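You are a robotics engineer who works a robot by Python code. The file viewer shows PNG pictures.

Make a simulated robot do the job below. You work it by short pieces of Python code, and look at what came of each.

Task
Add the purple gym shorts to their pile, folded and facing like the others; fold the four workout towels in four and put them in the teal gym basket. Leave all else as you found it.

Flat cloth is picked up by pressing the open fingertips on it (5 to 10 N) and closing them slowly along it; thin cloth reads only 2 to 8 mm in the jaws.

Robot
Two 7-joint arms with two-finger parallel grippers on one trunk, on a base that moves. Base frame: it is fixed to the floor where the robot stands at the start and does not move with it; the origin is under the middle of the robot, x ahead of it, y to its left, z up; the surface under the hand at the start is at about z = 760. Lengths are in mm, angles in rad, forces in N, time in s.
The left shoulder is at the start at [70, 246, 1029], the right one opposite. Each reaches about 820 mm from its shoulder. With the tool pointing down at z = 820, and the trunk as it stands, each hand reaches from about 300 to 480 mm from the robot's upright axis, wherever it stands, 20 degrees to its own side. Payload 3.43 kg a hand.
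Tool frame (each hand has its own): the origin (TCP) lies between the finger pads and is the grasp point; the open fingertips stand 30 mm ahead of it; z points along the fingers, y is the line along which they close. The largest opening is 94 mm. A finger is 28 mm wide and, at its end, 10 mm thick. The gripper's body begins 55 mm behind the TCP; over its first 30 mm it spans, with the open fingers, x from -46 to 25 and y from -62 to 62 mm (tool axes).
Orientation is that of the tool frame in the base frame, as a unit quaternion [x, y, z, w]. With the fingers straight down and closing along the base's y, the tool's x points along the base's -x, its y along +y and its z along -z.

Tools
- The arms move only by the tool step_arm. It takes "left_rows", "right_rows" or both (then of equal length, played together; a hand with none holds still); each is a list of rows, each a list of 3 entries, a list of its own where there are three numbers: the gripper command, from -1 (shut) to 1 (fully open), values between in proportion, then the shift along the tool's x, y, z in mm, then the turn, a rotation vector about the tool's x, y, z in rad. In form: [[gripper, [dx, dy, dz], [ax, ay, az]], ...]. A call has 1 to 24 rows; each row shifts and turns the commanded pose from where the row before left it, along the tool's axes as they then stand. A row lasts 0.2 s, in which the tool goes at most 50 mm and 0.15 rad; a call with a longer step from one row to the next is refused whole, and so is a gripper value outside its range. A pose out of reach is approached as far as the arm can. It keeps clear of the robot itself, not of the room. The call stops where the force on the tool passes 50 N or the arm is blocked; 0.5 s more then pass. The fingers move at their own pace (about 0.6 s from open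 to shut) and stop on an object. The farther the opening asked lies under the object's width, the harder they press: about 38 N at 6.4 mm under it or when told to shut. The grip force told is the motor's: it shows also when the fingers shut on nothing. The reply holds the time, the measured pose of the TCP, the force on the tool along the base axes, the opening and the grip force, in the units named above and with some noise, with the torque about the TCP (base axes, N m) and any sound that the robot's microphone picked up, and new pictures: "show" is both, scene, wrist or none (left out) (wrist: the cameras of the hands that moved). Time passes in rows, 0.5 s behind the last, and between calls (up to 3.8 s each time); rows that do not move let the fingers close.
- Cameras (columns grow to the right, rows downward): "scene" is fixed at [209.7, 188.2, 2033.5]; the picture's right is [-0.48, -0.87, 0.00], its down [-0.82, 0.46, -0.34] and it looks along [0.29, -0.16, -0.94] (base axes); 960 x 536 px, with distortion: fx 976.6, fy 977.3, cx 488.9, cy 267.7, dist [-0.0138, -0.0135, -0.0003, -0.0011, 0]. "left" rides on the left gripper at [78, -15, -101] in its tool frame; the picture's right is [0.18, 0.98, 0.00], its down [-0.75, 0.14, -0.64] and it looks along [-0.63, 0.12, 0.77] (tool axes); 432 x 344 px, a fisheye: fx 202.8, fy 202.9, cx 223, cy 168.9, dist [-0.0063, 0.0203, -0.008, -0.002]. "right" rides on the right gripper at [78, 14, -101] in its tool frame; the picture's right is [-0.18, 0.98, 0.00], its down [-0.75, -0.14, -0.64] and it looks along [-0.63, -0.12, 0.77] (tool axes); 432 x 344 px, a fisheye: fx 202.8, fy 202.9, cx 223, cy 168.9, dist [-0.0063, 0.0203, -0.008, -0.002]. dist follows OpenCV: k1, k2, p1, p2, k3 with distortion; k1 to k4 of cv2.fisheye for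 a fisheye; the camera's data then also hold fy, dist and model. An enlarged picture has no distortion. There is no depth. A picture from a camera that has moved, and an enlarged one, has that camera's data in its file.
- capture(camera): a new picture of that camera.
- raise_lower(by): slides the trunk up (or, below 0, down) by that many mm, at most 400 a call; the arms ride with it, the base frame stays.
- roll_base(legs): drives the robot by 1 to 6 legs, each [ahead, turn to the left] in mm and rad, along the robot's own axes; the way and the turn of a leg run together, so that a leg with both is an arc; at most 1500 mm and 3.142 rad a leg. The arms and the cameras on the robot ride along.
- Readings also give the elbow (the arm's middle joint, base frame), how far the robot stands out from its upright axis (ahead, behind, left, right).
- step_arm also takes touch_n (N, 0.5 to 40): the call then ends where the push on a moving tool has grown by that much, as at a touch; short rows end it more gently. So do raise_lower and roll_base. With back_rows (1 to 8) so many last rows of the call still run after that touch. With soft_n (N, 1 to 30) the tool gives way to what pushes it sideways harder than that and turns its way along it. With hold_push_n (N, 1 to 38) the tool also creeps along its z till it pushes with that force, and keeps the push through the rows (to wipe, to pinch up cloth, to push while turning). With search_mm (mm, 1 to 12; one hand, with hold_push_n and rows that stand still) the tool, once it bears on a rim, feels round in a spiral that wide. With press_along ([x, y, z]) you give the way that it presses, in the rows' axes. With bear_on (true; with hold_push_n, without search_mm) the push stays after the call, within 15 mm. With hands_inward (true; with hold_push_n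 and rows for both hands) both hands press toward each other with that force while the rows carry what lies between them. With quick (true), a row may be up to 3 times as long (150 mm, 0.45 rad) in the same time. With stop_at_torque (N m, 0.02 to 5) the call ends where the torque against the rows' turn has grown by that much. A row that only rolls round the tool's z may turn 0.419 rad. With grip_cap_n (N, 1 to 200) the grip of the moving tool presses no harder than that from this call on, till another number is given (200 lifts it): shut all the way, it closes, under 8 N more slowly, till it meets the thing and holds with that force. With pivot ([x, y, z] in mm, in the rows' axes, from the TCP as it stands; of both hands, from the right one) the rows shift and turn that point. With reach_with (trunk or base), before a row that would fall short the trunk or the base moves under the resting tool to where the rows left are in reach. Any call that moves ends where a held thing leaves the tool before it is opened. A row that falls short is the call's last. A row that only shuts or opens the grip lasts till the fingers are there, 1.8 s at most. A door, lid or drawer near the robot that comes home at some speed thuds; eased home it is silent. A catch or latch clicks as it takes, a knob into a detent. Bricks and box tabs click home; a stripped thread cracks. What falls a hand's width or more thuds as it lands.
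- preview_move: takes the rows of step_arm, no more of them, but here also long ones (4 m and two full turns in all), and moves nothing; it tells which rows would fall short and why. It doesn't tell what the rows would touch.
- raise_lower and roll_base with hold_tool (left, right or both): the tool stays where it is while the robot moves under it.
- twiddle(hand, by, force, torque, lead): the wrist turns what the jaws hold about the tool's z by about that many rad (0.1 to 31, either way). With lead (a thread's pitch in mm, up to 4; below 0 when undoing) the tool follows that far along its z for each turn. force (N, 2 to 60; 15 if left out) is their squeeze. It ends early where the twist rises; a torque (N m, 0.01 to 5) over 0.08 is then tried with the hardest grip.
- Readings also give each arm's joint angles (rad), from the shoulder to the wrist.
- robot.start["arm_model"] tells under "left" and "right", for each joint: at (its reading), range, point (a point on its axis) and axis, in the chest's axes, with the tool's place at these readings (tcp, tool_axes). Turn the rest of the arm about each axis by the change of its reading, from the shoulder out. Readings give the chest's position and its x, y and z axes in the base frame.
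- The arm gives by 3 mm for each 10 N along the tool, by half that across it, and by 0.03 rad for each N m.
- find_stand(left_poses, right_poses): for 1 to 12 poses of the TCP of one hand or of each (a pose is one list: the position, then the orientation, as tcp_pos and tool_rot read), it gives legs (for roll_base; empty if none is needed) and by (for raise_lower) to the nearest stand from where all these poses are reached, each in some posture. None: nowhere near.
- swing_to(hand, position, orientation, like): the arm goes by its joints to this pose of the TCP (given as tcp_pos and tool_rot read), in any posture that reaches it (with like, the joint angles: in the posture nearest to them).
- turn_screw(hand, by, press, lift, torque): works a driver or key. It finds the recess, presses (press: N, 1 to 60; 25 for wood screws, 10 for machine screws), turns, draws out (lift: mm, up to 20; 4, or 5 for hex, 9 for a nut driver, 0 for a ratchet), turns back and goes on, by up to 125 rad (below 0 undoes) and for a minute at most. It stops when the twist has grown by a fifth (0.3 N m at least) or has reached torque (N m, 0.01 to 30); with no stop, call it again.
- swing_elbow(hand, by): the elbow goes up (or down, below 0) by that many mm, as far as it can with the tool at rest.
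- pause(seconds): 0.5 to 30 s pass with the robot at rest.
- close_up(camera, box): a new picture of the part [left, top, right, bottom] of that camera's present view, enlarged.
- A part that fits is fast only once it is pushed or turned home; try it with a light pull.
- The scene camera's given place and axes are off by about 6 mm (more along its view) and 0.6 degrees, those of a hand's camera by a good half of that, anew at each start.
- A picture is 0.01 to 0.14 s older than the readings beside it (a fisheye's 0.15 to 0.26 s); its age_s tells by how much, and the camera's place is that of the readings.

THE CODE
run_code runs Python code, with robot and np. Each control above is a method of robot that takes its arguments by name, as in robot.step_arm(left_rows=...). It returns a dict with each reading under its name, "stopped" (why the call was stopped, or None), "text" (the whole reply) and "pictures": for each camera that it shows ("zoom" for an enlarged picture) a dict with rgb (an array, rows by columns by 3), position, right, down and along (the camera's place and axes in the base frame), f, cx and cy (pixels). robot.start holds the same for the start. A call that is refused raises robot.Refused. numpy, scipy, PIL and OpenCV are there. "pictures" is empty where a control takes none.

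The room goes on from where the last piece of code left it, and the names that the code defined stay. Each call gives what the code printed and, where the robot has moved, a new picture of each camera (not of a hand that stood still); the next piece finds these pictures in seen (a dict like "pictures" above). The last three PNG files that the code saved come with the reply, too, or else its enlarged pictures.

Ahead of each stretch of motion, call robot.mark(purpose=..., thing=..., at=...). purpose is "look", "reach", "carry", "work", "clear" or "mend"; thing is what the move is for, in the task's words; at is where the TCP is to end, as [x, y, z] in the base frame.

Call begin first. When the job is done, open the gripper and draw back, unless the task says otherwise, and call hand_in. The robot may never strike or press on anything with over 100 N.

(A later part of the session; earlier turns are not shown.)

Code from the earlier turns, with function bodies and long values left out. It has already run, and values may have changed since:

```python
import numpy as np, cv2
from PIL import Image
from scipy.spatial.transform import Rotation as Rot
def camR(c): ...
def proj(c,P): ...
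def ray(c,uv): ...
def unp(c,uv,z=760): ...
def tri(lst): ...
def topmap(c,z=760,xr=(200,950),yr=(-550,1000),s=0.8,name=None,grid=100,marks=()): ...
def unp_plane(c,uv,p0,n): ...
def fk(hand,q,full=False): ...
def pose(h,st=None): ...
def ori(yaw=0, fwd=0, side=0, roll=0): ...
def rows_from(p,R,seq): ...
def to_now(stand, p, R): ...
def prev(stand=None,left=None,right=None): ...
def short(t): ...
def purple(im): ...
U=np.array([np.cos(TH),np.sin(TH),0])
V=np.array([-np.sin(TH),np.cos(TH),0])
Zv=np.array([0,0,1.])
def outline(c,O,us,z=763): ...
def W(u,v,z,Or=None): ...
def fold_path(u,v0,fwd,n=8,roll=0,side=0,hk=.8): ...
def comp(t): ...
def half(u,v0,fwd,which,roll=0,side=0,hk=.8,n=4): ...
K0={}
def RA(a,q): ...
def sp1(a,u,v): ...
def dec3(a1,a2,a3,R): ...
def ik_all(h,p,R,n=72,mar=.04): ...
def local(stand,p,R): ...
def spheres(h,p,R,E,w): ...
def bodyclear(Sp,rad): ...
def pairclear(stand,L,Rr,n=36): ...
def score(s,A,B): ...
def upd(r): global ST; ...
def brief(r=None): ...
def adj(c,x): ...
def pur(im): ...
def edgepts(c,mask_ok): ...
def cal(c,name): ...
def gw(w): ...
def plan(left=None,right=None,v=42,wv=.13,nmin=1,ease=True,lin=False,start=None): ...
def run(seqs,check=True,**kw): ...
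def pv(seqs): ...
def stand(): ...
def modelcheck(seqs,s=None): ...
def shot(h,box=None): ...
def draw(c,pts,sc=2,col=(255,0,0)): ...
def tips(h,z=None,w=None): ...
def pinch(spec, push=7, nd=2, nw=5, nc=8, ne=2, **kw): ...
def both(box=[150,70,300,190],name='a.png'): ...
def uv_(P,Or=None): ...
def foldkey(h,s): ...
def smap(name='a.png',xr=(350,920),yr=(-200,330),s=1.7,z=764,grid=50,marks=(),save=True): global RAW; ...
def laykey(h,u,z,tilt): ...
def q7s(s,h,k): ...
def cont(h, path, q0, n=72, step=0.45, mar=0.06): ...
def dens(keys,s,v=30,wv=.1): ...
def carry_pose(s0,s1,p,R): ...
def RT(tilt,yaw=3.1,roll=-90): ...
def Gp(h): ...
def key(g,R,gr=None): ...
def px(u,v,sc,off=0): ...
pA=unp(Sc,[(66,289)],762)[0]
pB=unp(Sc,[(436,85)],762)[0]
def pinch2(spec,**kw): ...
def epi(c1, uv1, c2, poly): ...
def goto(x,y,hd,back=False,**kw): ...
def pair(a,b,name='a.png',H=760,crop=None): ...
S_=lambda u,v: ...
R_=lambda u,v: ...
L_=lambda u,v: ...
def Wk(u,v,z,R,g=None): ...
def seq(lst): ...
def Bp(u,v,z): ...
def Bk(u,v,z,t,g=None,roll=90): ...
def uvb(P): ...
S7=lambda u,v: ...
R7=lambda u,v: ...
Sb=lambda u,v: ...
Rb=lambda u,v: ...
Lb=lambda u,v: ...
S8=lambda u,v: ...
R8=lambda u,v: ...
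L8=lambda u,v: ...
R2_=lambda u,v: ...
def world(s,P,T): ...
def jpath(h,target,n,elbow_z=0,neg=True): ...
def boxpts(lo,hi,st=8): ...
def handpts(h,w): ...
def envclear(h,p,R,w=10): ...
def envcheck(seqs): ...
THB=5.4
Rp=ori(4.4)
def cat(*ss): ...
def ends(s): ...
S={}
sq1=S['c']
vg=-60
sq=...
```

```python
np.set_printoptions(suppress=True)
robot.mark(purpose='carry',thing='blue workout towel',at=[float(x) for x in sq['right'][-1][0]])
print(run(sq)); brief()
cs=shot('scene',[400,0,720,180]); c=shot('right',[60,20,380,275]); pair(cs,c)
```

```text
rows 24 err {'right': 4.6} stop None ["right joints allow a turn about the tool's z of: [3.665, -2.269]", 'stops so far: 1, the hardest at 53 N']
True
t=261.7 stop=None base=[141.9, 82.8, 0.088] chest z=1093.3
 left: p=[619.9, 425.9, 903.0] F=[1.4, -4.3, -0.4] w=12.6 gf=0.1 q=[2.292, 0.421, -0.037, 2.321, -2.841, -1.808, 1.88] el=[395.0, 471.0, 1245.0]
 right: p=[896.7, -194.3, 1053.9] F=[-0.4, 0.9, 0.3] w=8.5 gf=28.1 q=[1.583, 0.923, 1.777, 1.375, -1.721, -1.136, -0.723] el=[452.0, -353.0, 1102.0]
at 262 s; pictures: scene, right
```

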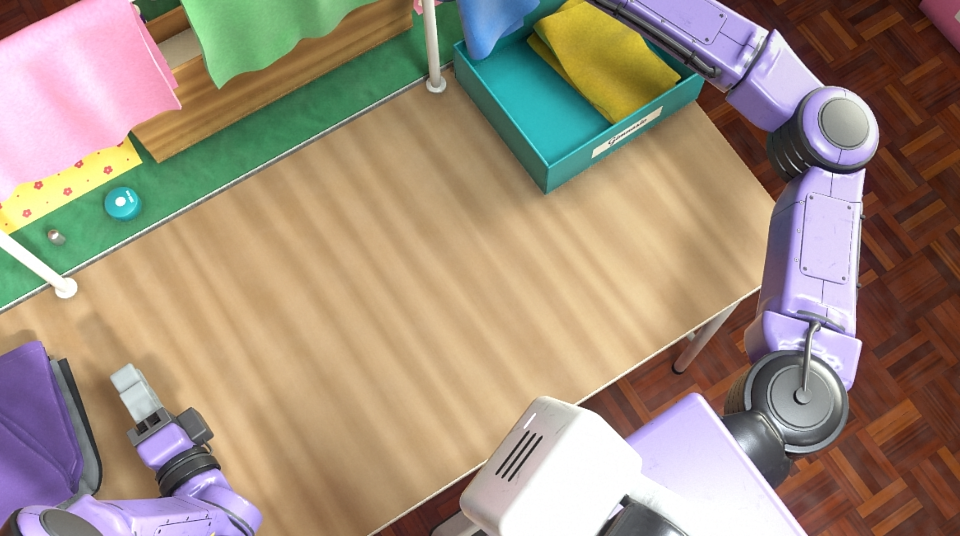

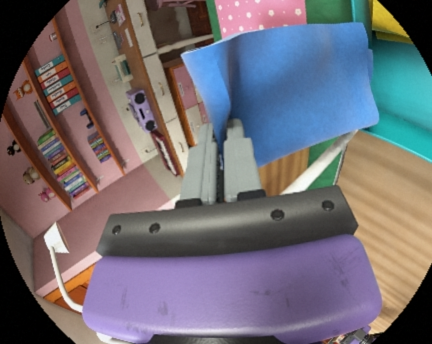

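```python
cs=shot('scene',[420,0,600,101]); c=shot('right',[170,0,410,191]); print(pair(cs,c,H=600),cs['rgb'].shape,c['rgb'].shape)
```

```text
1071 (538, 960, 3) (432, 432, 3)
at 263 s; pictures: a.png
```

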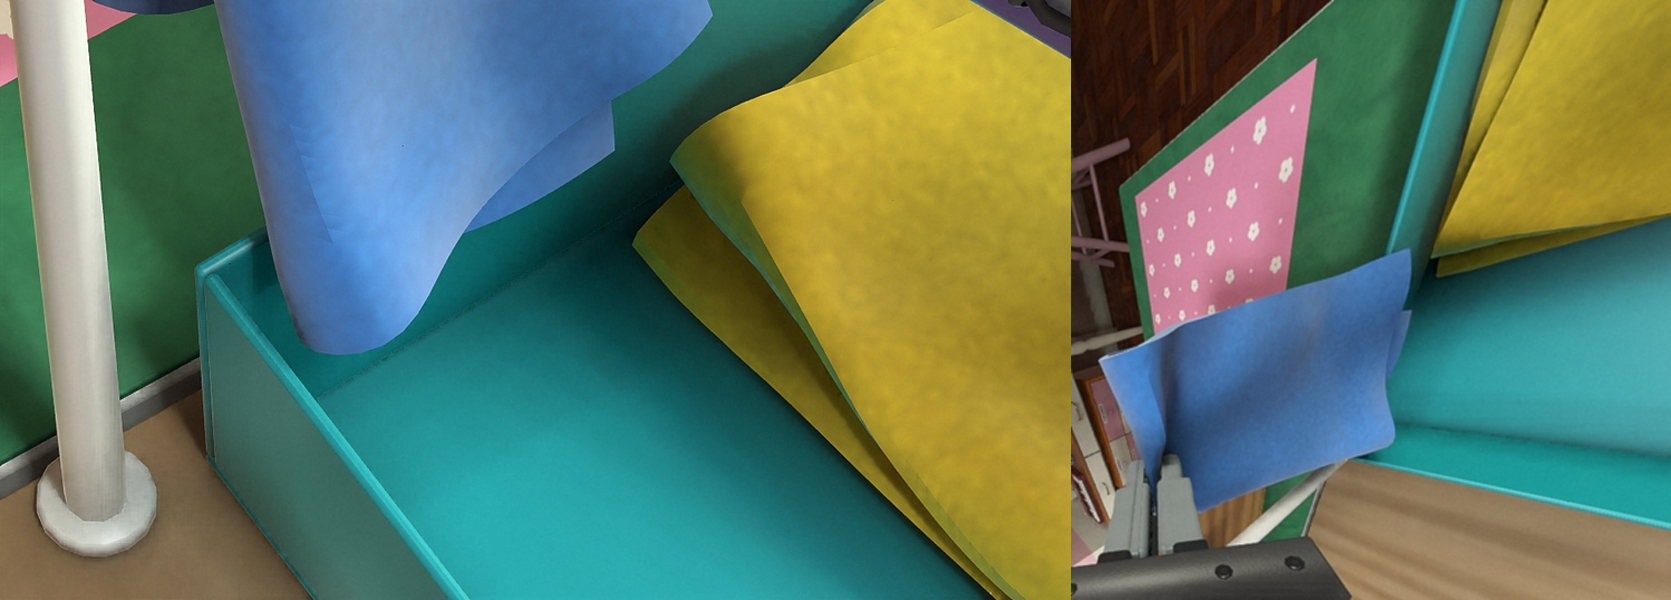

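View /dev/null

```text
Cannot view /dev/null: it is not a regular file (a FIFO, device or socket).
```

```python
s1=538/600; s2=432/600
for a_,b_ in (((712,15),(338,250)),((614,151),(339,311)),((360,350),(323,440))):
    p,e=tri([(cs,np.array(a_)*s1),(c,np.array(b_)*s2)]); print(p,e,uvb(p))
print(uvb(Gp('right')))
```

```text
[ 883.4 -273.2  860.1] [0.7, 0.7] [[ 211.4 -137.2  860.1]]
[ 874.7 -242.3  837.4] [0.9, 0.9] [[ 205.7 -105.6  837.4]]
[ 846.  -159.9  849.9] [2.2, 2.2] [[184.9 -20.9 849.9]]
[[ 255.7  -59.8 1035.4]]
at 263 s; pictures: none, as the robot has not moved
```

```python
for u_,t_ in ((275,58),(285,62),(295,66),(305,70)):
    s=plan(right=[Bk(260,vg,1062,54),Bk(u_,vg,1062,t_),Bk(u_,vg,1015,t_)],v=30)
    print(u_,t_,pv(s)); envcheck(s)
```

```text
275 58 every row is in reach
right {'table': (246, 4), 'basket': (159, 4), 'post': (37, 2), 'rail': (38, 1), 'pile': (711, 4)}
285 62 every row is in reach
right {'table': (238, 5), 'basket': (152, 5), 'post': (34, 3), 'rail': (38, 1), 'pile': (708, 5)}
295 66 every row is in reach
right {'table': (231, 5), 'basket': (145, 5), 'post': (30, 3), 'rail': (39, 1), 'pile': (705, 5)}
305 70 every row is in reach
right {'table': (224, 6), 'basket': (136, 6), 'post': (27, 4), 'rail': (39, 1), 'pile': (702, 6)}
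at 263 s; pictures: scene
```

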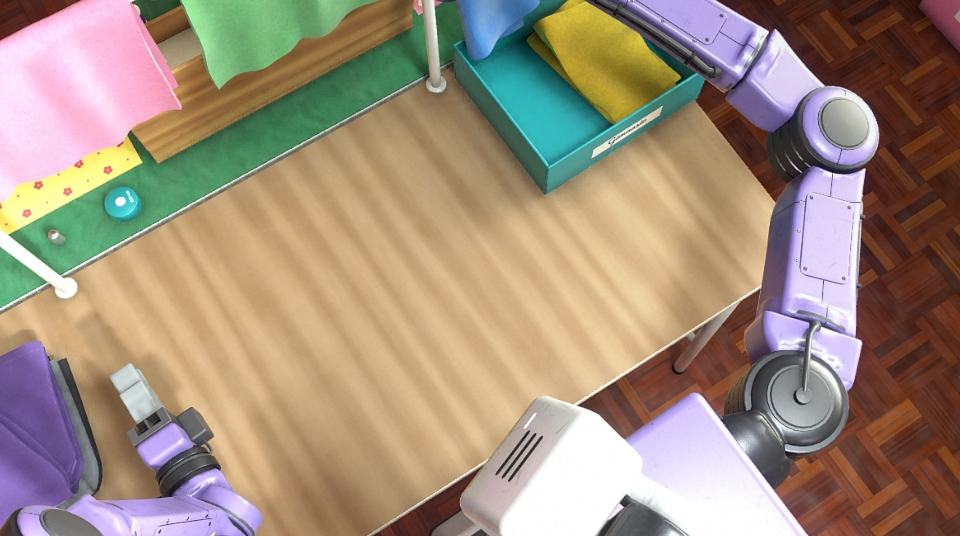

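```python
sq=plan(right=[Bk(262,vg,1062,54),Bk(303,vg-2,1060,66)],v=22,wv=.08)
t=pv(sq); print(t); envcheck(sq)
if 'every' in t:
    robot.mark(purpose='carry',thing='blue workout towel',at=[float(x) for x in sq['right'][-1][0]])
    print(run(sq)); brief()
    cs=shot('scene',[420,0,600,101]); c=shot('right',[190,0,430,191]); print(pair(cs,c,H=600),cs['rgb'].shape,c['rgb'].shape)
```

```text
every row is in reach
right {'table': (276, 5), 'basket': (188, 5), 'post': (28, 5), 'rail': (38, 1), 'pile': (721, 5)}
rows 6 err {'right': 1.2} stop None ["right joints allow a turn about the tool's z of: [3.84, -2.443]", 'stops so far: 1, the hardest at 53 N']
True
t=264.5 stop=None base=[141.9, 82.8, 0.088] chest z=1090.9
 left: p=[619.8, 425.8, 903.1] F=[1.2, -4.6, -0.7] w=12.6 gf=0.1 q=[2.302, 0.417, -0.038, 2.327, -2.841, -1.801, 1.878] el=[394.0, 470.0, 1245.0]
 right: p=[940.2, -191.2, 1071.8] F=[-0.8, 1.3, -0.3] w=8.5 gf=27.3 q=[1.553, 0.864, 1.77, 1.274, -1.997, -0.829, -0.73] el=[463.0, -339.0, 1093.0]
1071 (538, 960, 3) (432, 432, 3)
at 265 s; pictures: scene, right, a.png
```

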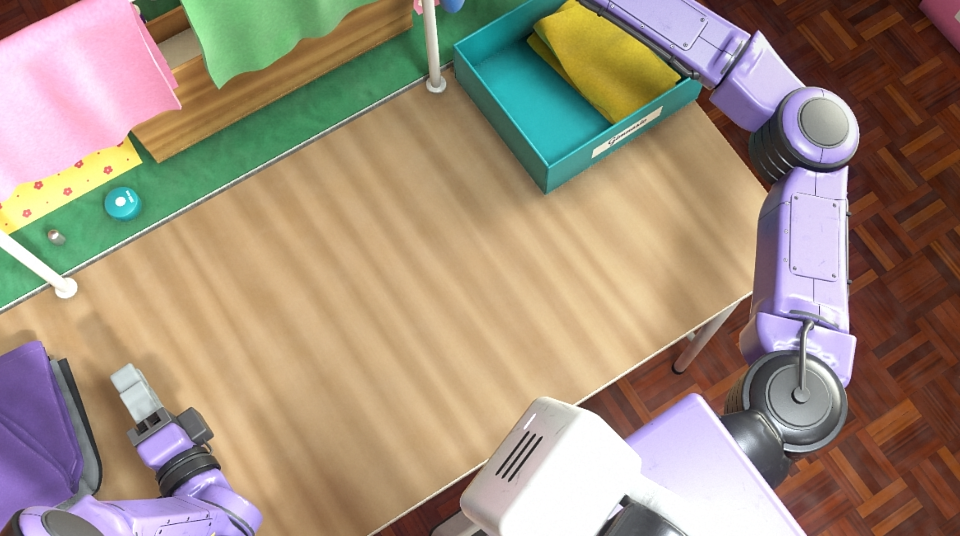

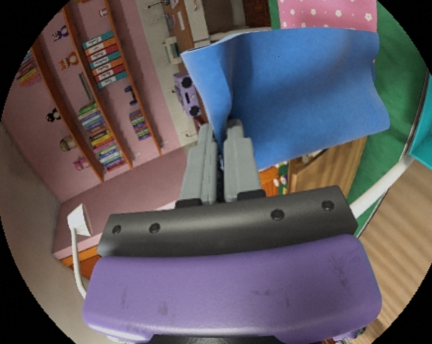

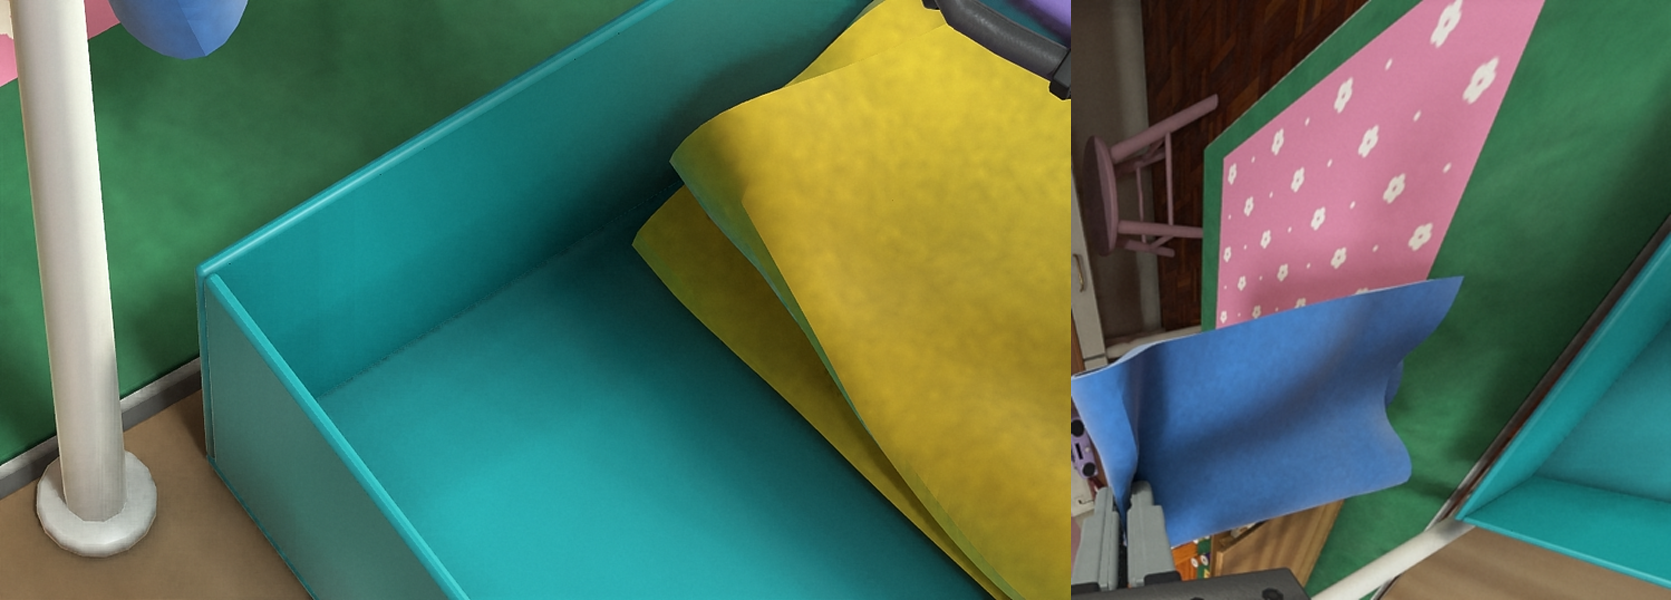

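```python
p,e=tri([(cs,np.array((195,57))*s1),(c,np.array((334,475))*s2)]); print(p,e,uvb(p))
sq=plan(right=[Bk(298,-64,1015,63),Bk(240,-65,975,50),Bk(160,-65,925,32),Bk(95,-64,885,16),Bk(54,-62,858,7)],v=26,wv=.10)
t=pv(sq); print(len(sq['right']),t); envcheck(sq)
if 'every' in t and uvb(p)[0,0]>232:
    robot.mark(purpose='carry',thing='blue workout towel',at=[float(x) for x in Bk(42,-61,789,3)[0]])
    print(run(sq)); brief()
    cs=shot('scene',[440,0,720,190]); c=shot('right',[60,0,330,215]); print(pair(cs,c,H=650),cs['rgb'].shape,c['rgb'].shape)
```

```text
[ 920.9 -157.9  870.3] [3.9, 3.9] [[259.6 -25.9 870.3]]
14 every row is in reach
right {'table': (116, 13), 'basket': (39, 13), 'post': (27, 0), 'rail': (62, 0), 'pile': (700, 13)}
rows 14 err {'right': 0.8} stop None ["right joints allow a turn about the tool's z of: [3.491, -2.618]", 'stops so far: 1, the hardest at 53 N']
True
t=272.4 stop=None base=[141.9, 82.8, 0.088] chest z=1092.1
 left: p=[619.7, 425.7, 903.2] F=[1.4, -4.5, -0.4] w=12.6 gf=0.0 q=[2.297, 0.419, -0.038, 2.325, -2.841, -1.805, 1.878] el=[395.0, 471.0, 1245.0]
 right: p=[715.9, -214.3, 887.7] F=[0.0, 0.3, 0.6] w=7.7 gf=25.6 q=[1.499, 1.136, 1.616, 1.689, -1.14, -1.738, -0.478] el=[406.0, -394.0, 1083.0]
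1160 (538, 960, 3) (432, 432, 3)
at 273 s; pictures: scene, right, a.png
```

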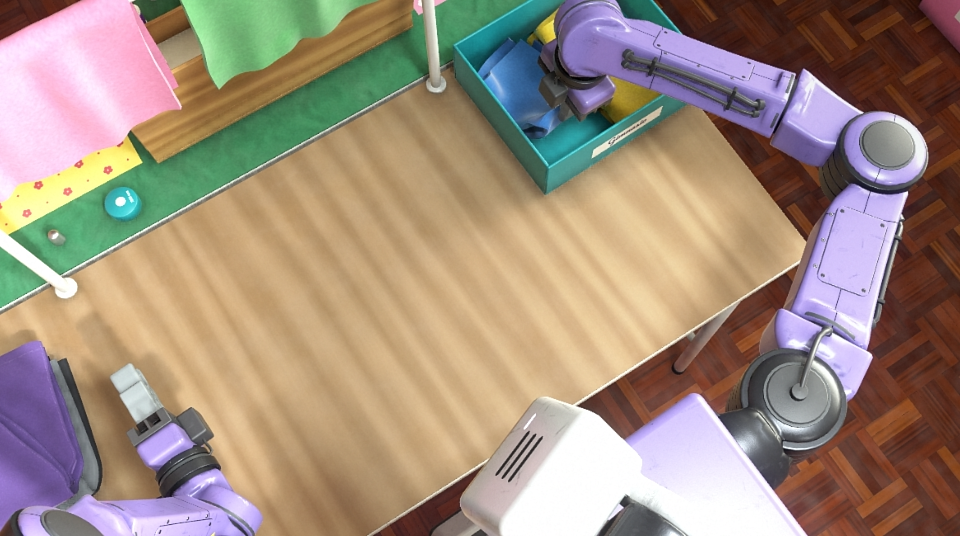

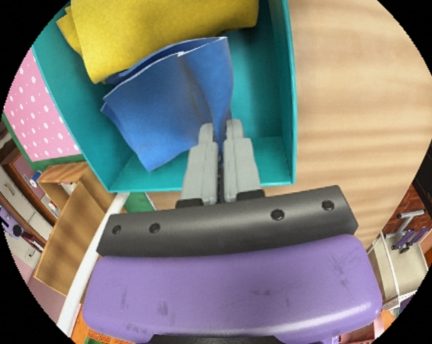

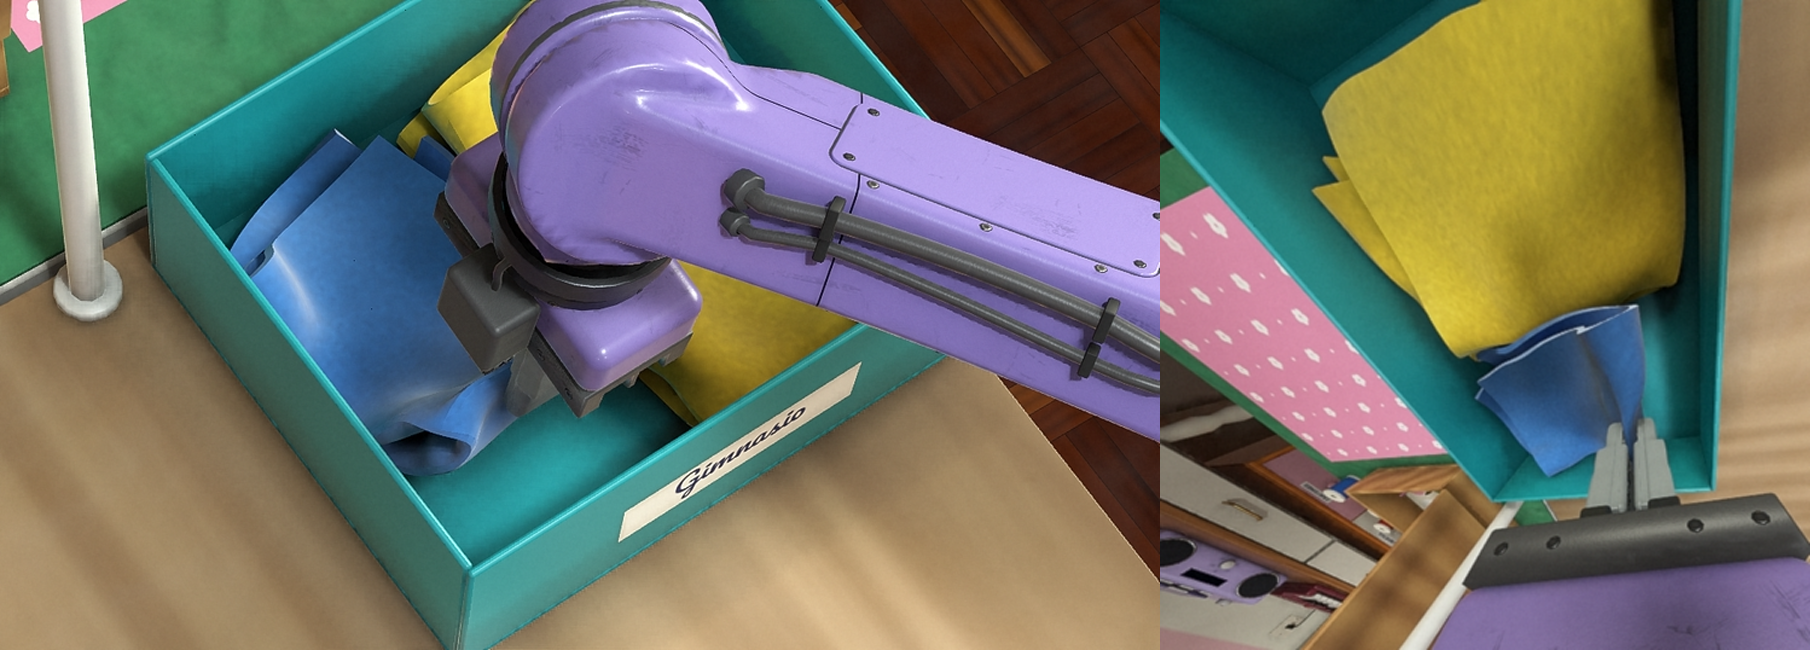

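```python
s1=538/650; s2=432/650
for a_,b_ in (((378,137),(319,381)),((335,130),(316,398)),((422,138),(318,360))):
    p,e=tri([(cs,np.array(a_)*s1),(c,np.array(b_)*s2)]); print(p,e,uvb(p))
for a_,z in (((232,250),770),((250,275),785),((420,472),845),((300,330),785)): print(uvb(unp(cs,np.array([a_])*s1,z)))
def bmap(name='a.png',z=780,s=2.6):
    im=smap(name,(630,930),(-460,-110),s,z,save=False)
    for uu in (4,222):
        a_=Bp(uu,-4,0); b_=Bp(uu,-269,0); cv2.line(im,(int((-110-a_[1])*s),int((930-a_[0])*s)),(int((-110-b_[1])*s),int((930-b_[0])*s)),(255,0,0),1)
    for vv in (-4,-136,-269):
        a_=Bp(4,vv,0); b_=Bp(222,vv,0); cv2.line(im,(int((-110-a_[1])*s),int((930-a_[0])*s)),(int((-110-b_[1])*s),int((930-b_[0])*s)),(255,0,0),1)
    Image.fromarray(im).save(name)
bmap('b.png')
```

```text
[ 874.2 -240.8  795.8] [3.0, 3.0] [[ 205.3 -104.1  795.8]]
[ 885.3 -225.8  797.6] [2.8, 2.8] [[217.8 -90.2 797.6]]
[ 865.8 -257.8  793.9] [2.9, 2.9] [[ 195.4 -120.2  793.9]]
[[210.3 -31.7 770. ]]
[[188.4 -26.3 785. ]]
[[ 47.9 -12.3 845. ]]
[[154.6 -28.9 785. ]]
at 273 s; pictures: b.png
```

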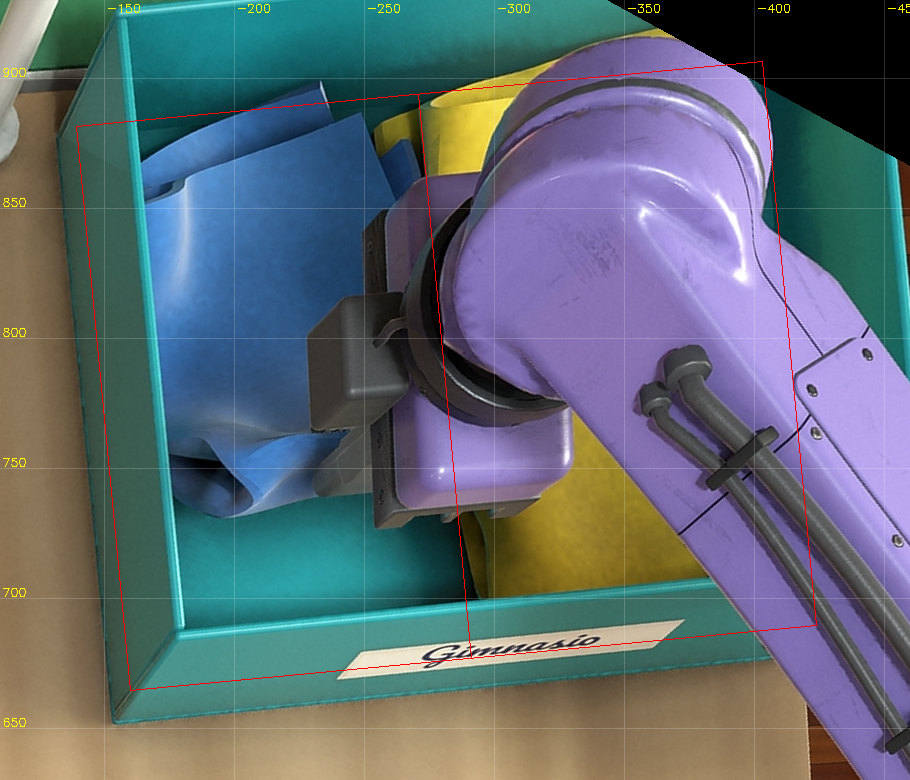

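```python
sq=plan(right=[key(Bp(42,-62,825),RT(4,THB+2,90)),key(Bp(41,-62,789),RT(3,THB+4,90))],v=22,wv=.1)
t=pv(sq); print(len(sq['right']),t); envcheck(sq)
if 'every' in t:
    print(run(sq)); brief()
    cs=shot('scene',[440,0,720,190]); c=shot('right',[60,0,330,215]); print(pair(cs,c,H=650),cs['rgb'].shape,c['rgb'].shape)
```

```text
5 every row is in reach
right {'table': (48, 4), 'basket': (14, 4), 'post': (134, 0), 'rail': (164, 0), 'pile': (689, 4)}
rows 5 err {'right': 4.6} stop None ["right joints allow a turn about the tool's z of: [3.665, -2.443]", 'stops so far: 1, the hardest at 53 N']
True
t=274.2 stop=None base=[141.9, 82.8, 0.088] chest z=1092.2
 left: p=[619.0, 426.3, 903.1] F=[1.6, -4.6, -0.5] w=12.6 gf=0.1 q=[2.295, 0.419, -0.037, 2.323, -2.841, -1.805, 1.88] el=[395.0, 471.0, 1245.0]
 right: p=[705.4, -213.4, 823.4] F=[-0.4, 0.0, 8.7] w=7.7 gf=25.2 q=[1.421, 1.1, 1.543, 1.634, -1.182, -1.634, -0.609] el=[413.0, -387.0, 1068.0]
1160 (538, 960, 3) (432, 432, 3)
at 274 s; pictures: scene, right, a.png
```

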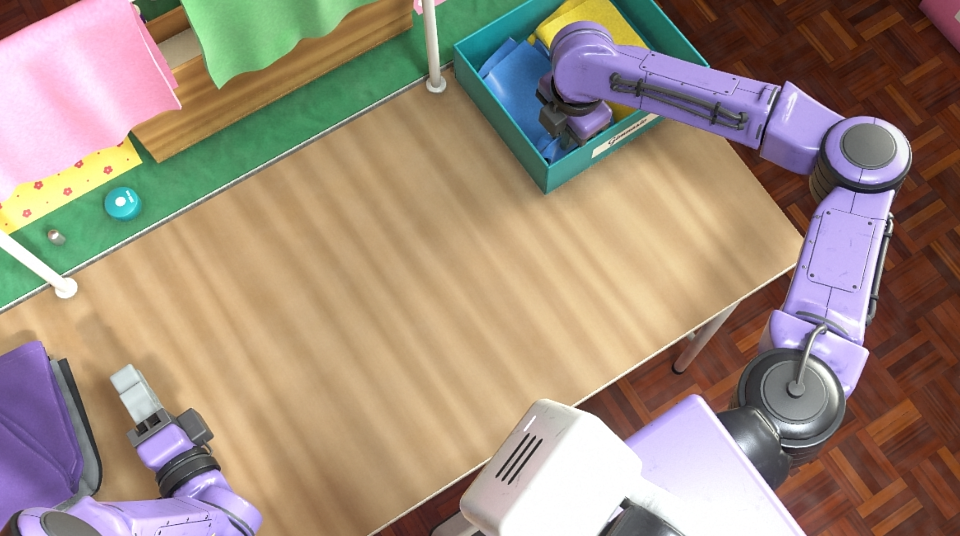

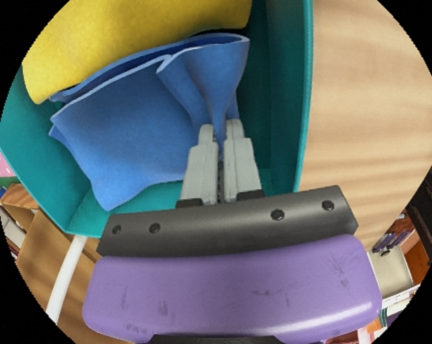

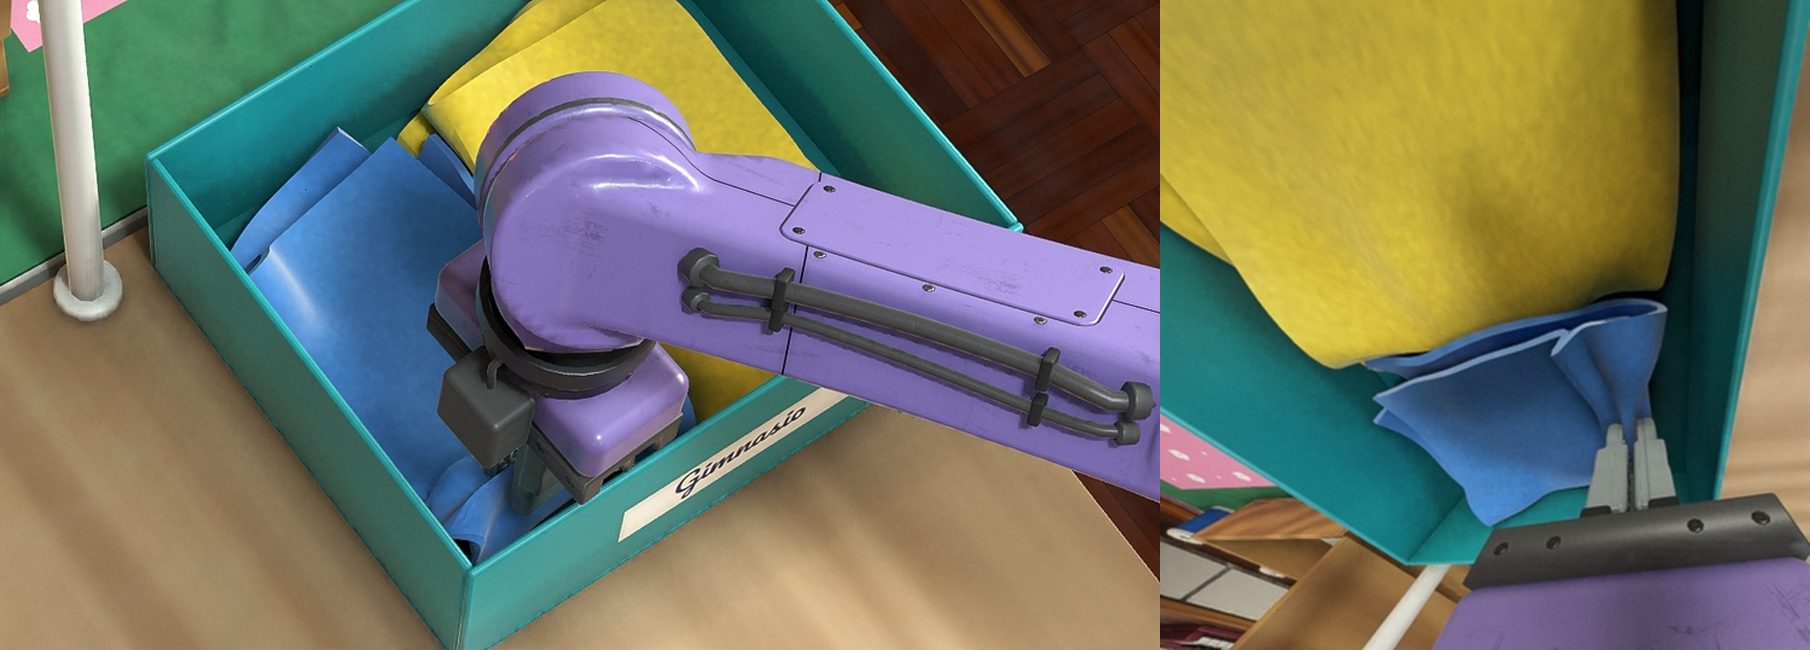

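```python
Rb=RT(1,THB+3,90)
s={'right':seq([(Bp(41,-62,797),RT(3,THB+4,90),14),(Bp(41,-62,798),Rb,24),(Bp(39,-62,800),Rb,24),(Bp(34,-62,808),Rb,24),(Bp(33,-62,822),Rb,24),(Bp(33,-62,845),Rb,24),(Bp(33,-62,880),RT(5,THB,90),24),(Bp(20,-62,915),RT(12,THB,90),24),(Bp(5,-62,935),RT(18,THB,90),24)])}
t=pv(s); print(t); envcheck(s)
if 'every' in t and min(envclear('right',p,R,24)['basket'] for p,R,g in s['right'])>3:
    robot.mark(purpose='clear',thing='blue workout towel',at=[float(x) for x in s['right'][-1][0]])
    print(run(s)); brief()
    cs=shot('scene',[440,0,720,190]); c=shot('right',[60,0,330,215]); print(pair(cs,c,H=650),cs['rgb'].shape,c['rgb'].shape)
```

```text
every row is in reach
right {'table': (56, 0), 'basket': (0, 3), 'post': (134, 1), 'rail': (158, 6), 'pile': (689, 1)}
at 274 s; pictures: scene
```

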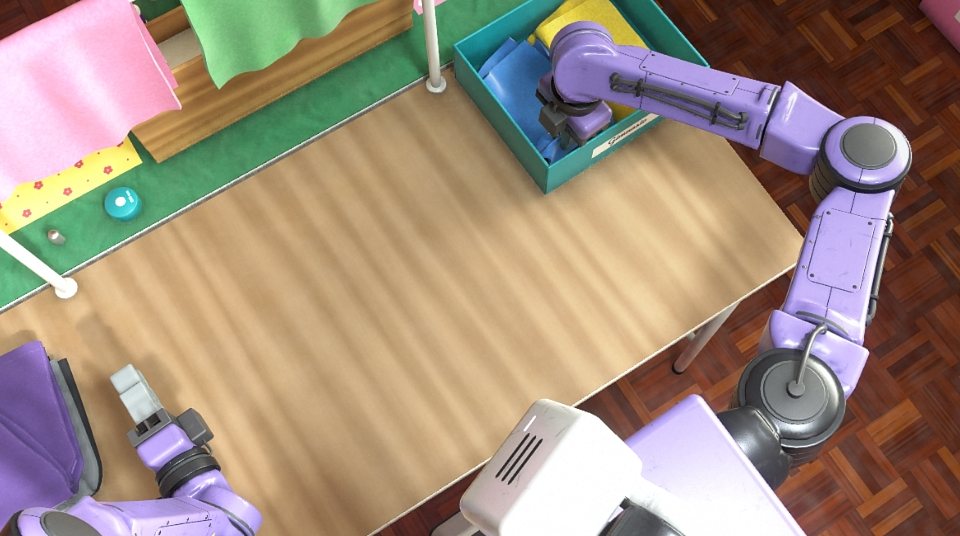

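```python
s={'right':seq([(Bp(41,-62,797),RT(3,THB+3,90),14),(Bp(41,-62,798),RT(1,THB+2,90),22),(Bp(41,-62,800),RT(0,THB+1,90),22),(Bp(38,-62,810),RT(0,THB,90),22),(Bp(36,-62,824),RT(0,THB,90),22),(Bp(36,-62,846),RT(0,THB,90),22),(Bp(34,-62,880),RT(5,THB,90),22),(Bp(20,-62,915),RT(12,THB,90),22),(Bp(5,-62,935),RT(18,THB,90),22)])}
t=pv(s); print(t); cl_=[round(envclear('right',p,R,22)['basket'],1) for p,R,g in s['right']]; print(cl_)
if 'every' in t and min(cl_)>3:
    robot.mark(purpose='clear',thing='blue workout towel',at=[float(x) for x in s['right'][-1][0]])
    print(run(s)); brief()
    cs=shot('scene',[440,0,720,190]); c=shot('right',[60,0,330,215]); print(pair(cs,c,H=650),cs['rgb'].shape,c['rgb'].shape)
```

```text
every row is in reach
[np.float64(3.6), np.float64(5.7), np.float64(6.7), np.float64(4.0), np.float64(2.0), np.float64(17.1), np.float64(48.4), np.float64(80.5), np.float64(100.3)]
at 274 s; pictures: scene
```

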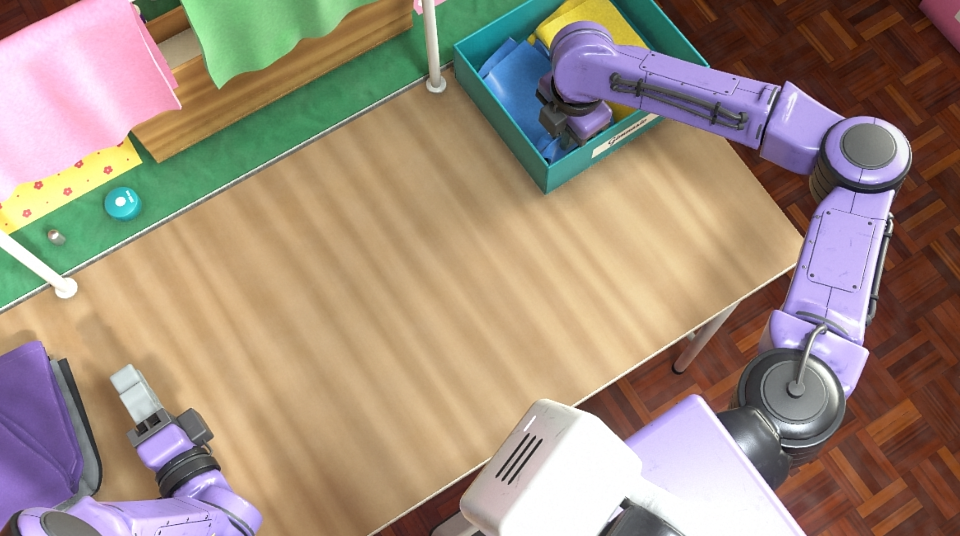

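```python
s={'right':seq([(Bp(41,-62,797),RT(2,THB+3,90),14),(Bp(41,-62,798),RT(1,THB+2,90),22),(Bp(41,-62,800),RT(0,THB+1,90),22),(Bp(39,-62,810),RT(0,THB,90),22),(Bp(39,-62,824),RT(0,THB,90),22),(Bp(38,-62,846),RT(0,THB,90),22),(Bp(34,-62,880),RT(5,THB,90),22),(Bp(20,-62,915),RT(12,THB,90),22),(Bp(5,-62,935),RT(18,THB,90),22)])}
t=pv(s); print(t); cl_=[round(envclear('right',p,R,22)['basket'],1) for p,R,g in s['right']]; print(cl_)
if 'every' in t and min(cl_)>3:
    robot.mark(purpose='clear',thing='blue workout towel',at=[float(x) for x in s['right'][-1][0]])
    print(run(s)); brief()
    cs=shot('scene',[440,0,720,190]); c=shot('right',[60,0,330,215]); print(pair(cs,c,H=650),cs['rgb'].shape,c['rgb'].shape)
```

```text
every row is in reach
[np.float64(4.4), np.float64(5.7), np.float64(6.7), np.float64(5.0), np.float64(5.0), np.float64(17.5), np.float64(48.4), np.float64(80.5), np.float64(100.3)]
rows 9 err {'right': 4.1} stop None ["right joints allow a turn about the tool's z of: [3.316, -2.618]", 'stops so far: 1, the hardest at 53 N']
True
t=276.6 stop=None base=[141.9, 82.8, 0.088] chest z=1093.2
 left: p=[619.9, 425.9, 902.9] F=[1.7, -4.3, -0.2] w=12.6 gf=0.1 q=[2.292, 0.421, -0.037, 2.321, -2.841, -1.808, 1.88] el=[395.0, 471.0, 1245.0]
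 right: p=[662.7, -219.0, 959.6] F=[0.7, 1.0, 0.0] w=21.8 gf=0.0 q=[1.639, 1.393, 1.639, 2.046, -1.159, -1.726, -0.384] el=[341.0, -429.0, 1101.0]
1160 (538, 960, 3) (432, 432, 3)
at 277 s; pictures: scene, right, a.png
```

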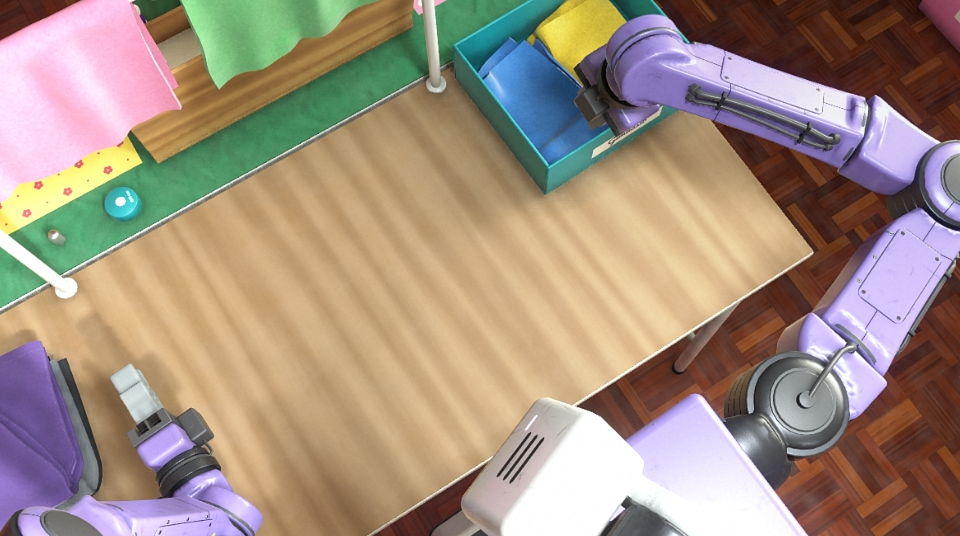

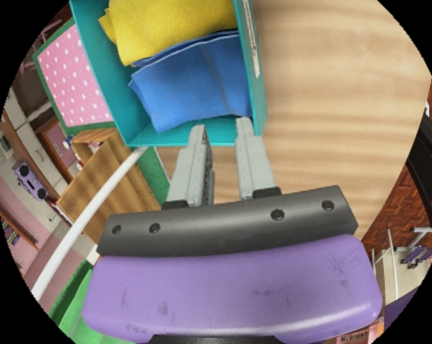

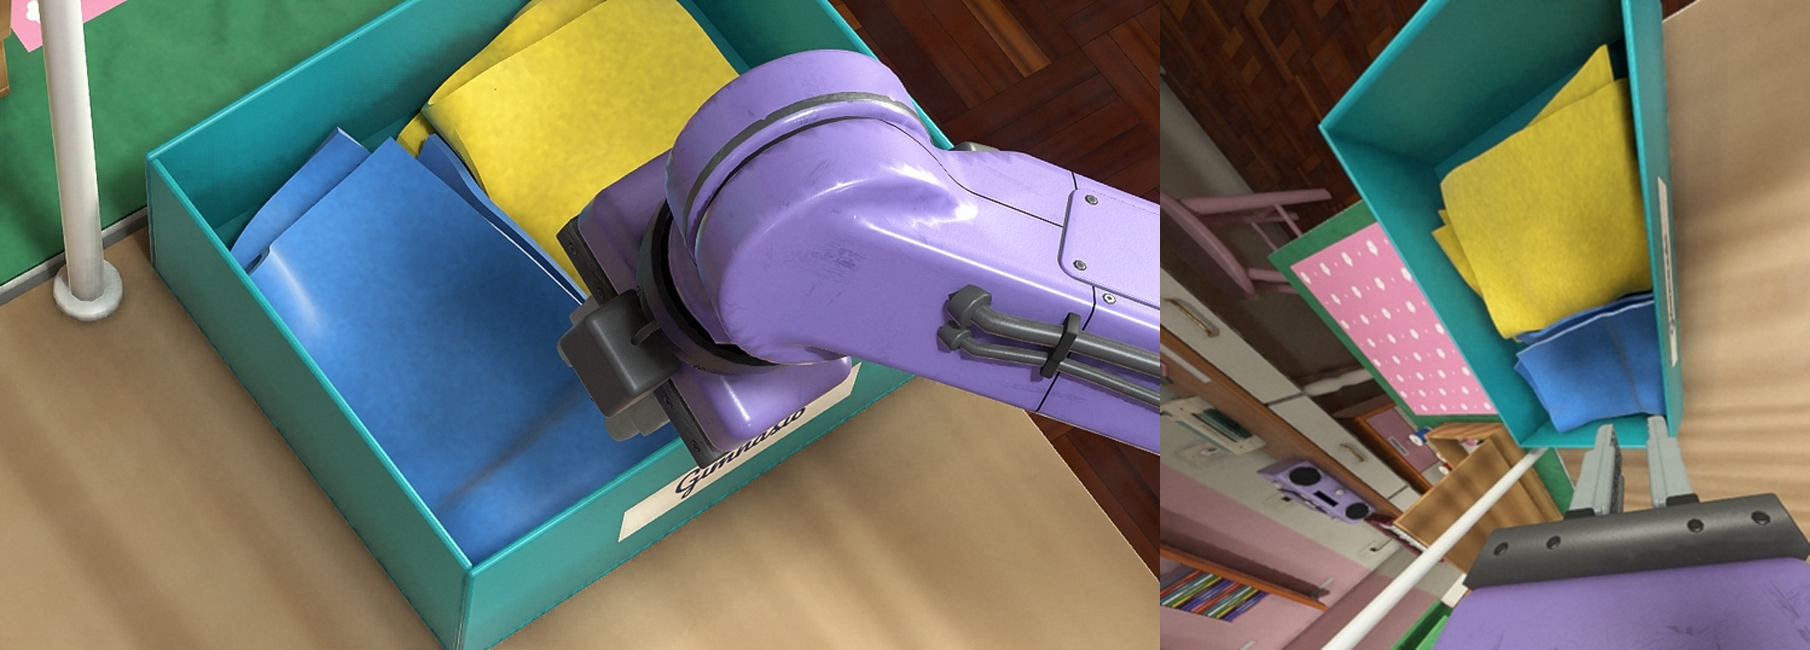

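```python
c=shot('right',[120,10,270,140]); Image.fromarray(draw(c,[],2.0)).save('b.png')
cs=shot('scene',[90,20,250,130]); cl=shot('left',[240,110,390,240]); print(pair(cs,cl,H=650),cs['rgb'].shape,cl['rgb'].shape)
```

```text
1160 (538, 960, 3) (432, 432, 3)
at 277 s; pictures: b.png, a.png
```

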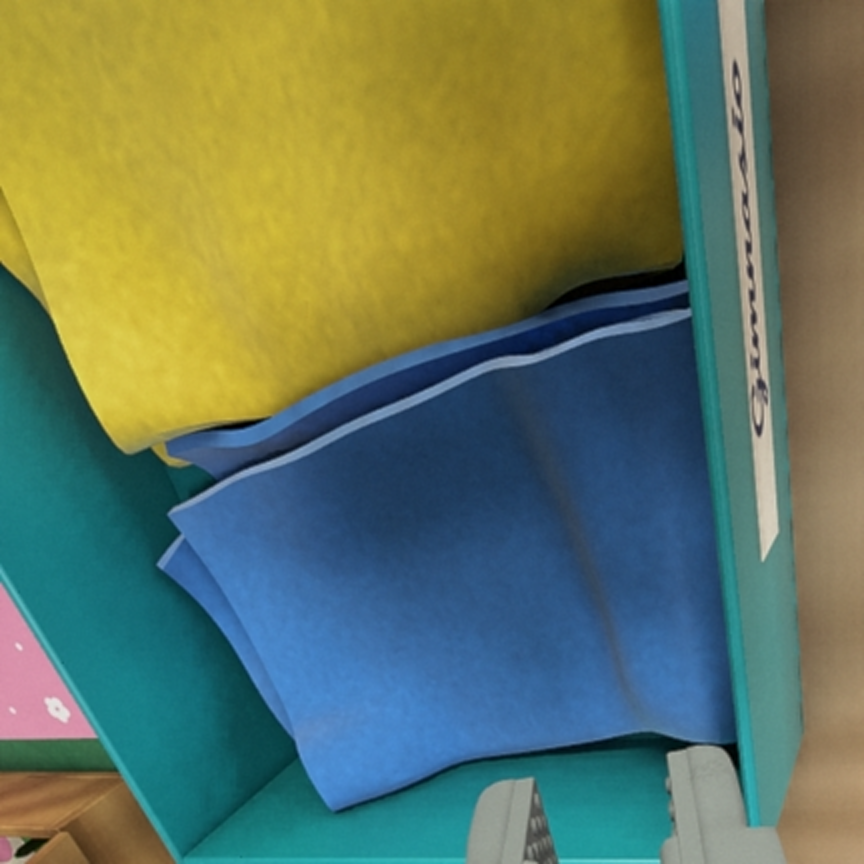

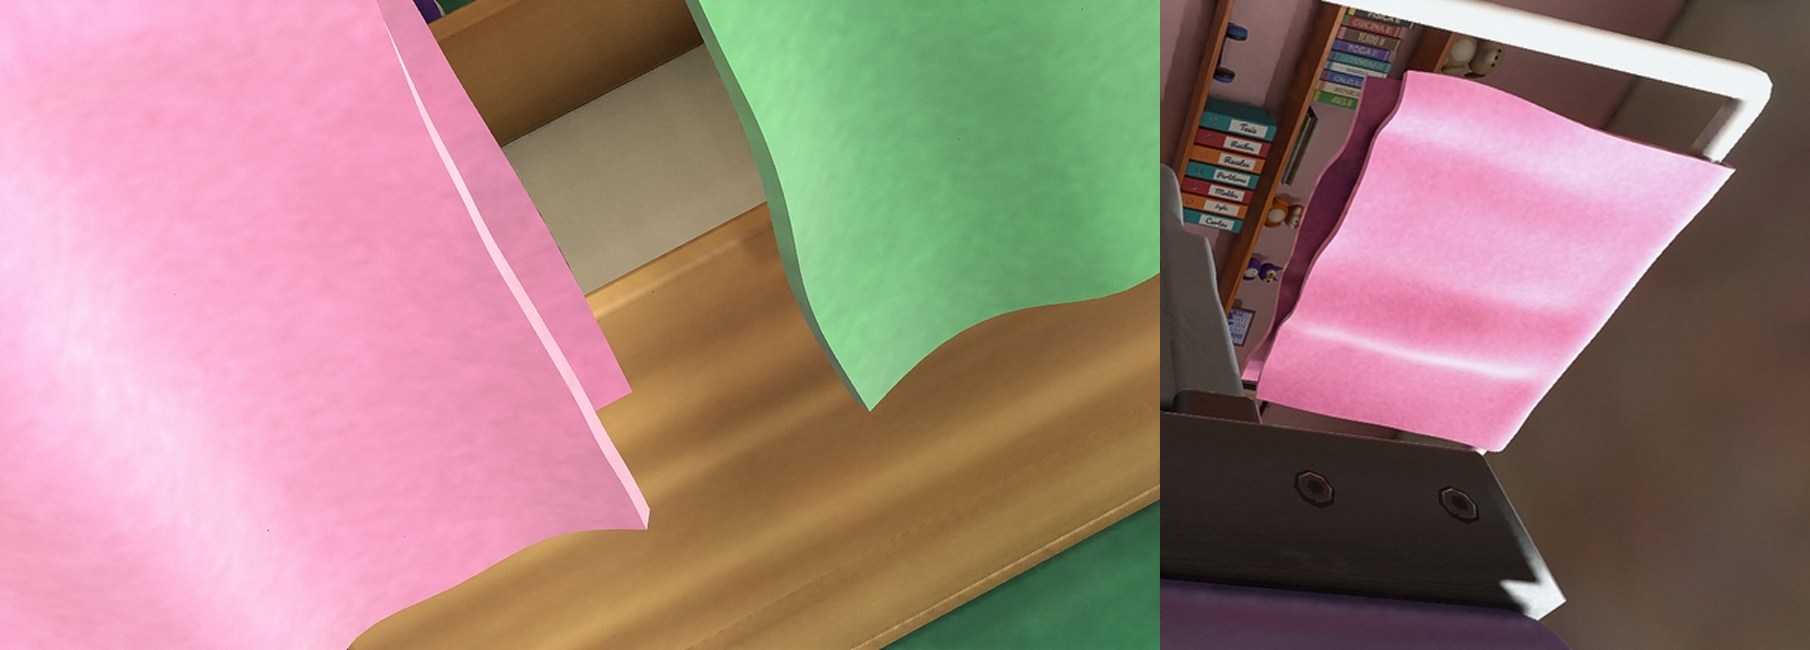

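```python
s1=538/650; s2=432/650
for a_,b_ in (((648,527),(97,400)),((631,393),(81,378))):
    p,e=tri([(cs,np.array(a_)*s1),(cl,np.array(b_)*s2)]); print(p,e)
# left corners and top edge from the left camera, on the rail's plane
def onplane(c,uv,P0,n):
    v=ray(c,uv)[0]; return c['position']+v*((P0-c['position'])@n)/(v@n)
print(pA,pB,U,V)
for b_,off in (((247,72),-8),((208,77),18),((574,170),-12),((340,450),-12)):
    print(np.round(onplane(cl,np.array(b_)*s2,pA+off*U,U),1))
print({h:K0[h]['rng'] for h in K0})
```

```text
[ 850.3  227.3 1041.8] [0.4, 0.4]
[ 882.9  219.3 1036.9] [0.2, 0.2]
[851.978402   485.42185199 762.        ] [ 888.57678781 -105.94396872  762.        ] [0.99853667 0.05407881 0.        ] [-0.05407881  0.99853667  0.        ]
[ 845.6  455.4 1044.2]
[ 872.1  445.8 1036. ]
[ 842.2  445.  1231.4]
[ 854.3  221.5 1229.6]
{'left': array([[-1.15192,  2.96706],
       [-0.40143,  2.56563],
       [-2.56563,  2.56563],
       [ 0.03491,  2.51327],
       [-2.86234,  2.86234],
       [-2.86234,  2.86234],
       [-3.00197,  3.00197]]), 'right': array([[-1.15192,  2.96706],
       [-0.40143,  2.56563],
       [-2.56563,  2.56563],
       [ 0.03491,  2.51327],
       [-2.86234,  2.86234],
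       [-2.86234,  2.86234],
       [-3.00197,  3.00197]])}
at 277 s; pictures: none, as the robot has not moved
```

```python
def nrm(v): v=np.array(v,float); return v/np.linalg.norm(v)
def Rzy(z,y):
    z=nrm(z); y=nrm(np.array(y,float)-z*(z@np.array(y,float))); return Rot.from_matrix(np.c_[np.cross(y,z),y,z])
def Rrail(el,dg,sg=1):
    el,dg=np.radians(el),np.radians(dg)
    z=np.cos(el)*U+np.sin(el)*(np.cos(dg)*Zv+np.sin(dg)*V); return Rzy(z,-sg*U)
print(np.round(RT(140,3.1,-90).as_matrix(),2)); print(np.round(Rrail(50,0).as_matrix(),2))
Cp=np.array([850.3,227.3,1041.8])
for el,dg in ((50,0),(50,15),(50,25),(45,25),(55,20),(45,35)):
    R=Rrail(el,dg); z=R.apply([0,0,1]); g=Cp+15*z
    p,Rl_=local(stand(),*key(g,R)[:2]); Q,E,w=ik_all('left',p,Rl_,72); m=Q[:,5]<0
    s=plan(left=[key([720,330,940],RT(110,5,-90),gw(26)),key(Cp-45*z,R,gw(34)),key(g,R)])
    print(el,dg,m.sum(),np.round(np.linalg.norm(w-K0['left']['S'])),np.round(Q[m].min(0),2) if m.sum() else '',np.round(Q[m].max(0),2) if m.sum() else '',pv(s))
```

```text
[[-0.05 -0.76  0.64]
 [ 1.   -0.04  0.03]
 [-0.    0.64  0.77]]
[[-0.05 -0.76  0.64]
 [ 1.   -0.04  0.03]
 [-0.    0.64  0.77]]
50 0 25 579.0 [ 0.77 -0.34 -0.03  0.98 -2.76 -2.12  1.22] [ 1.73  0.24  2.45  0.98  2.74 -1.1   2.15] every row is in reach
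50 15 24 589.0 [ 0.8  -0.33  0.12  0.89 -2.77 -2.15  1.33] [ 1.7   0.13  2.48  0.89  2.73 -1.25  2.21] every row is in reach
50 25 24 594.0 [ 0.82 -0.35  0.17  0.84 -2.74 -2.15  1.41] [ 1.69  0.06  2.51  0.84  2.75 -1.35  2.27] every row is in reach
45 25 23 577.0 [ 0.78 -0.32  0.24  0.99 -2.78 -2.12  1.26] [ 1.79  0.14  2.46  0.99  2.73 -1.24  2.26] every row is in reach
55 20 24 609.0 [ 0.89 -0.34  0.15  0.67 -2.78 -2.15  1.54] [ 1.58 -0.01  2.47  0.67  2.82 -1.48  2.21] every row is in reach
45 35 23 581.0 [ 0.8  -0.33  0.29  0.96 -2.76 -2.13  1.34] [ 1.79  0.08  2.48  0.96  2.75 -1.32  2.32] every row is in reach
at 277 s; pictures: scene
```

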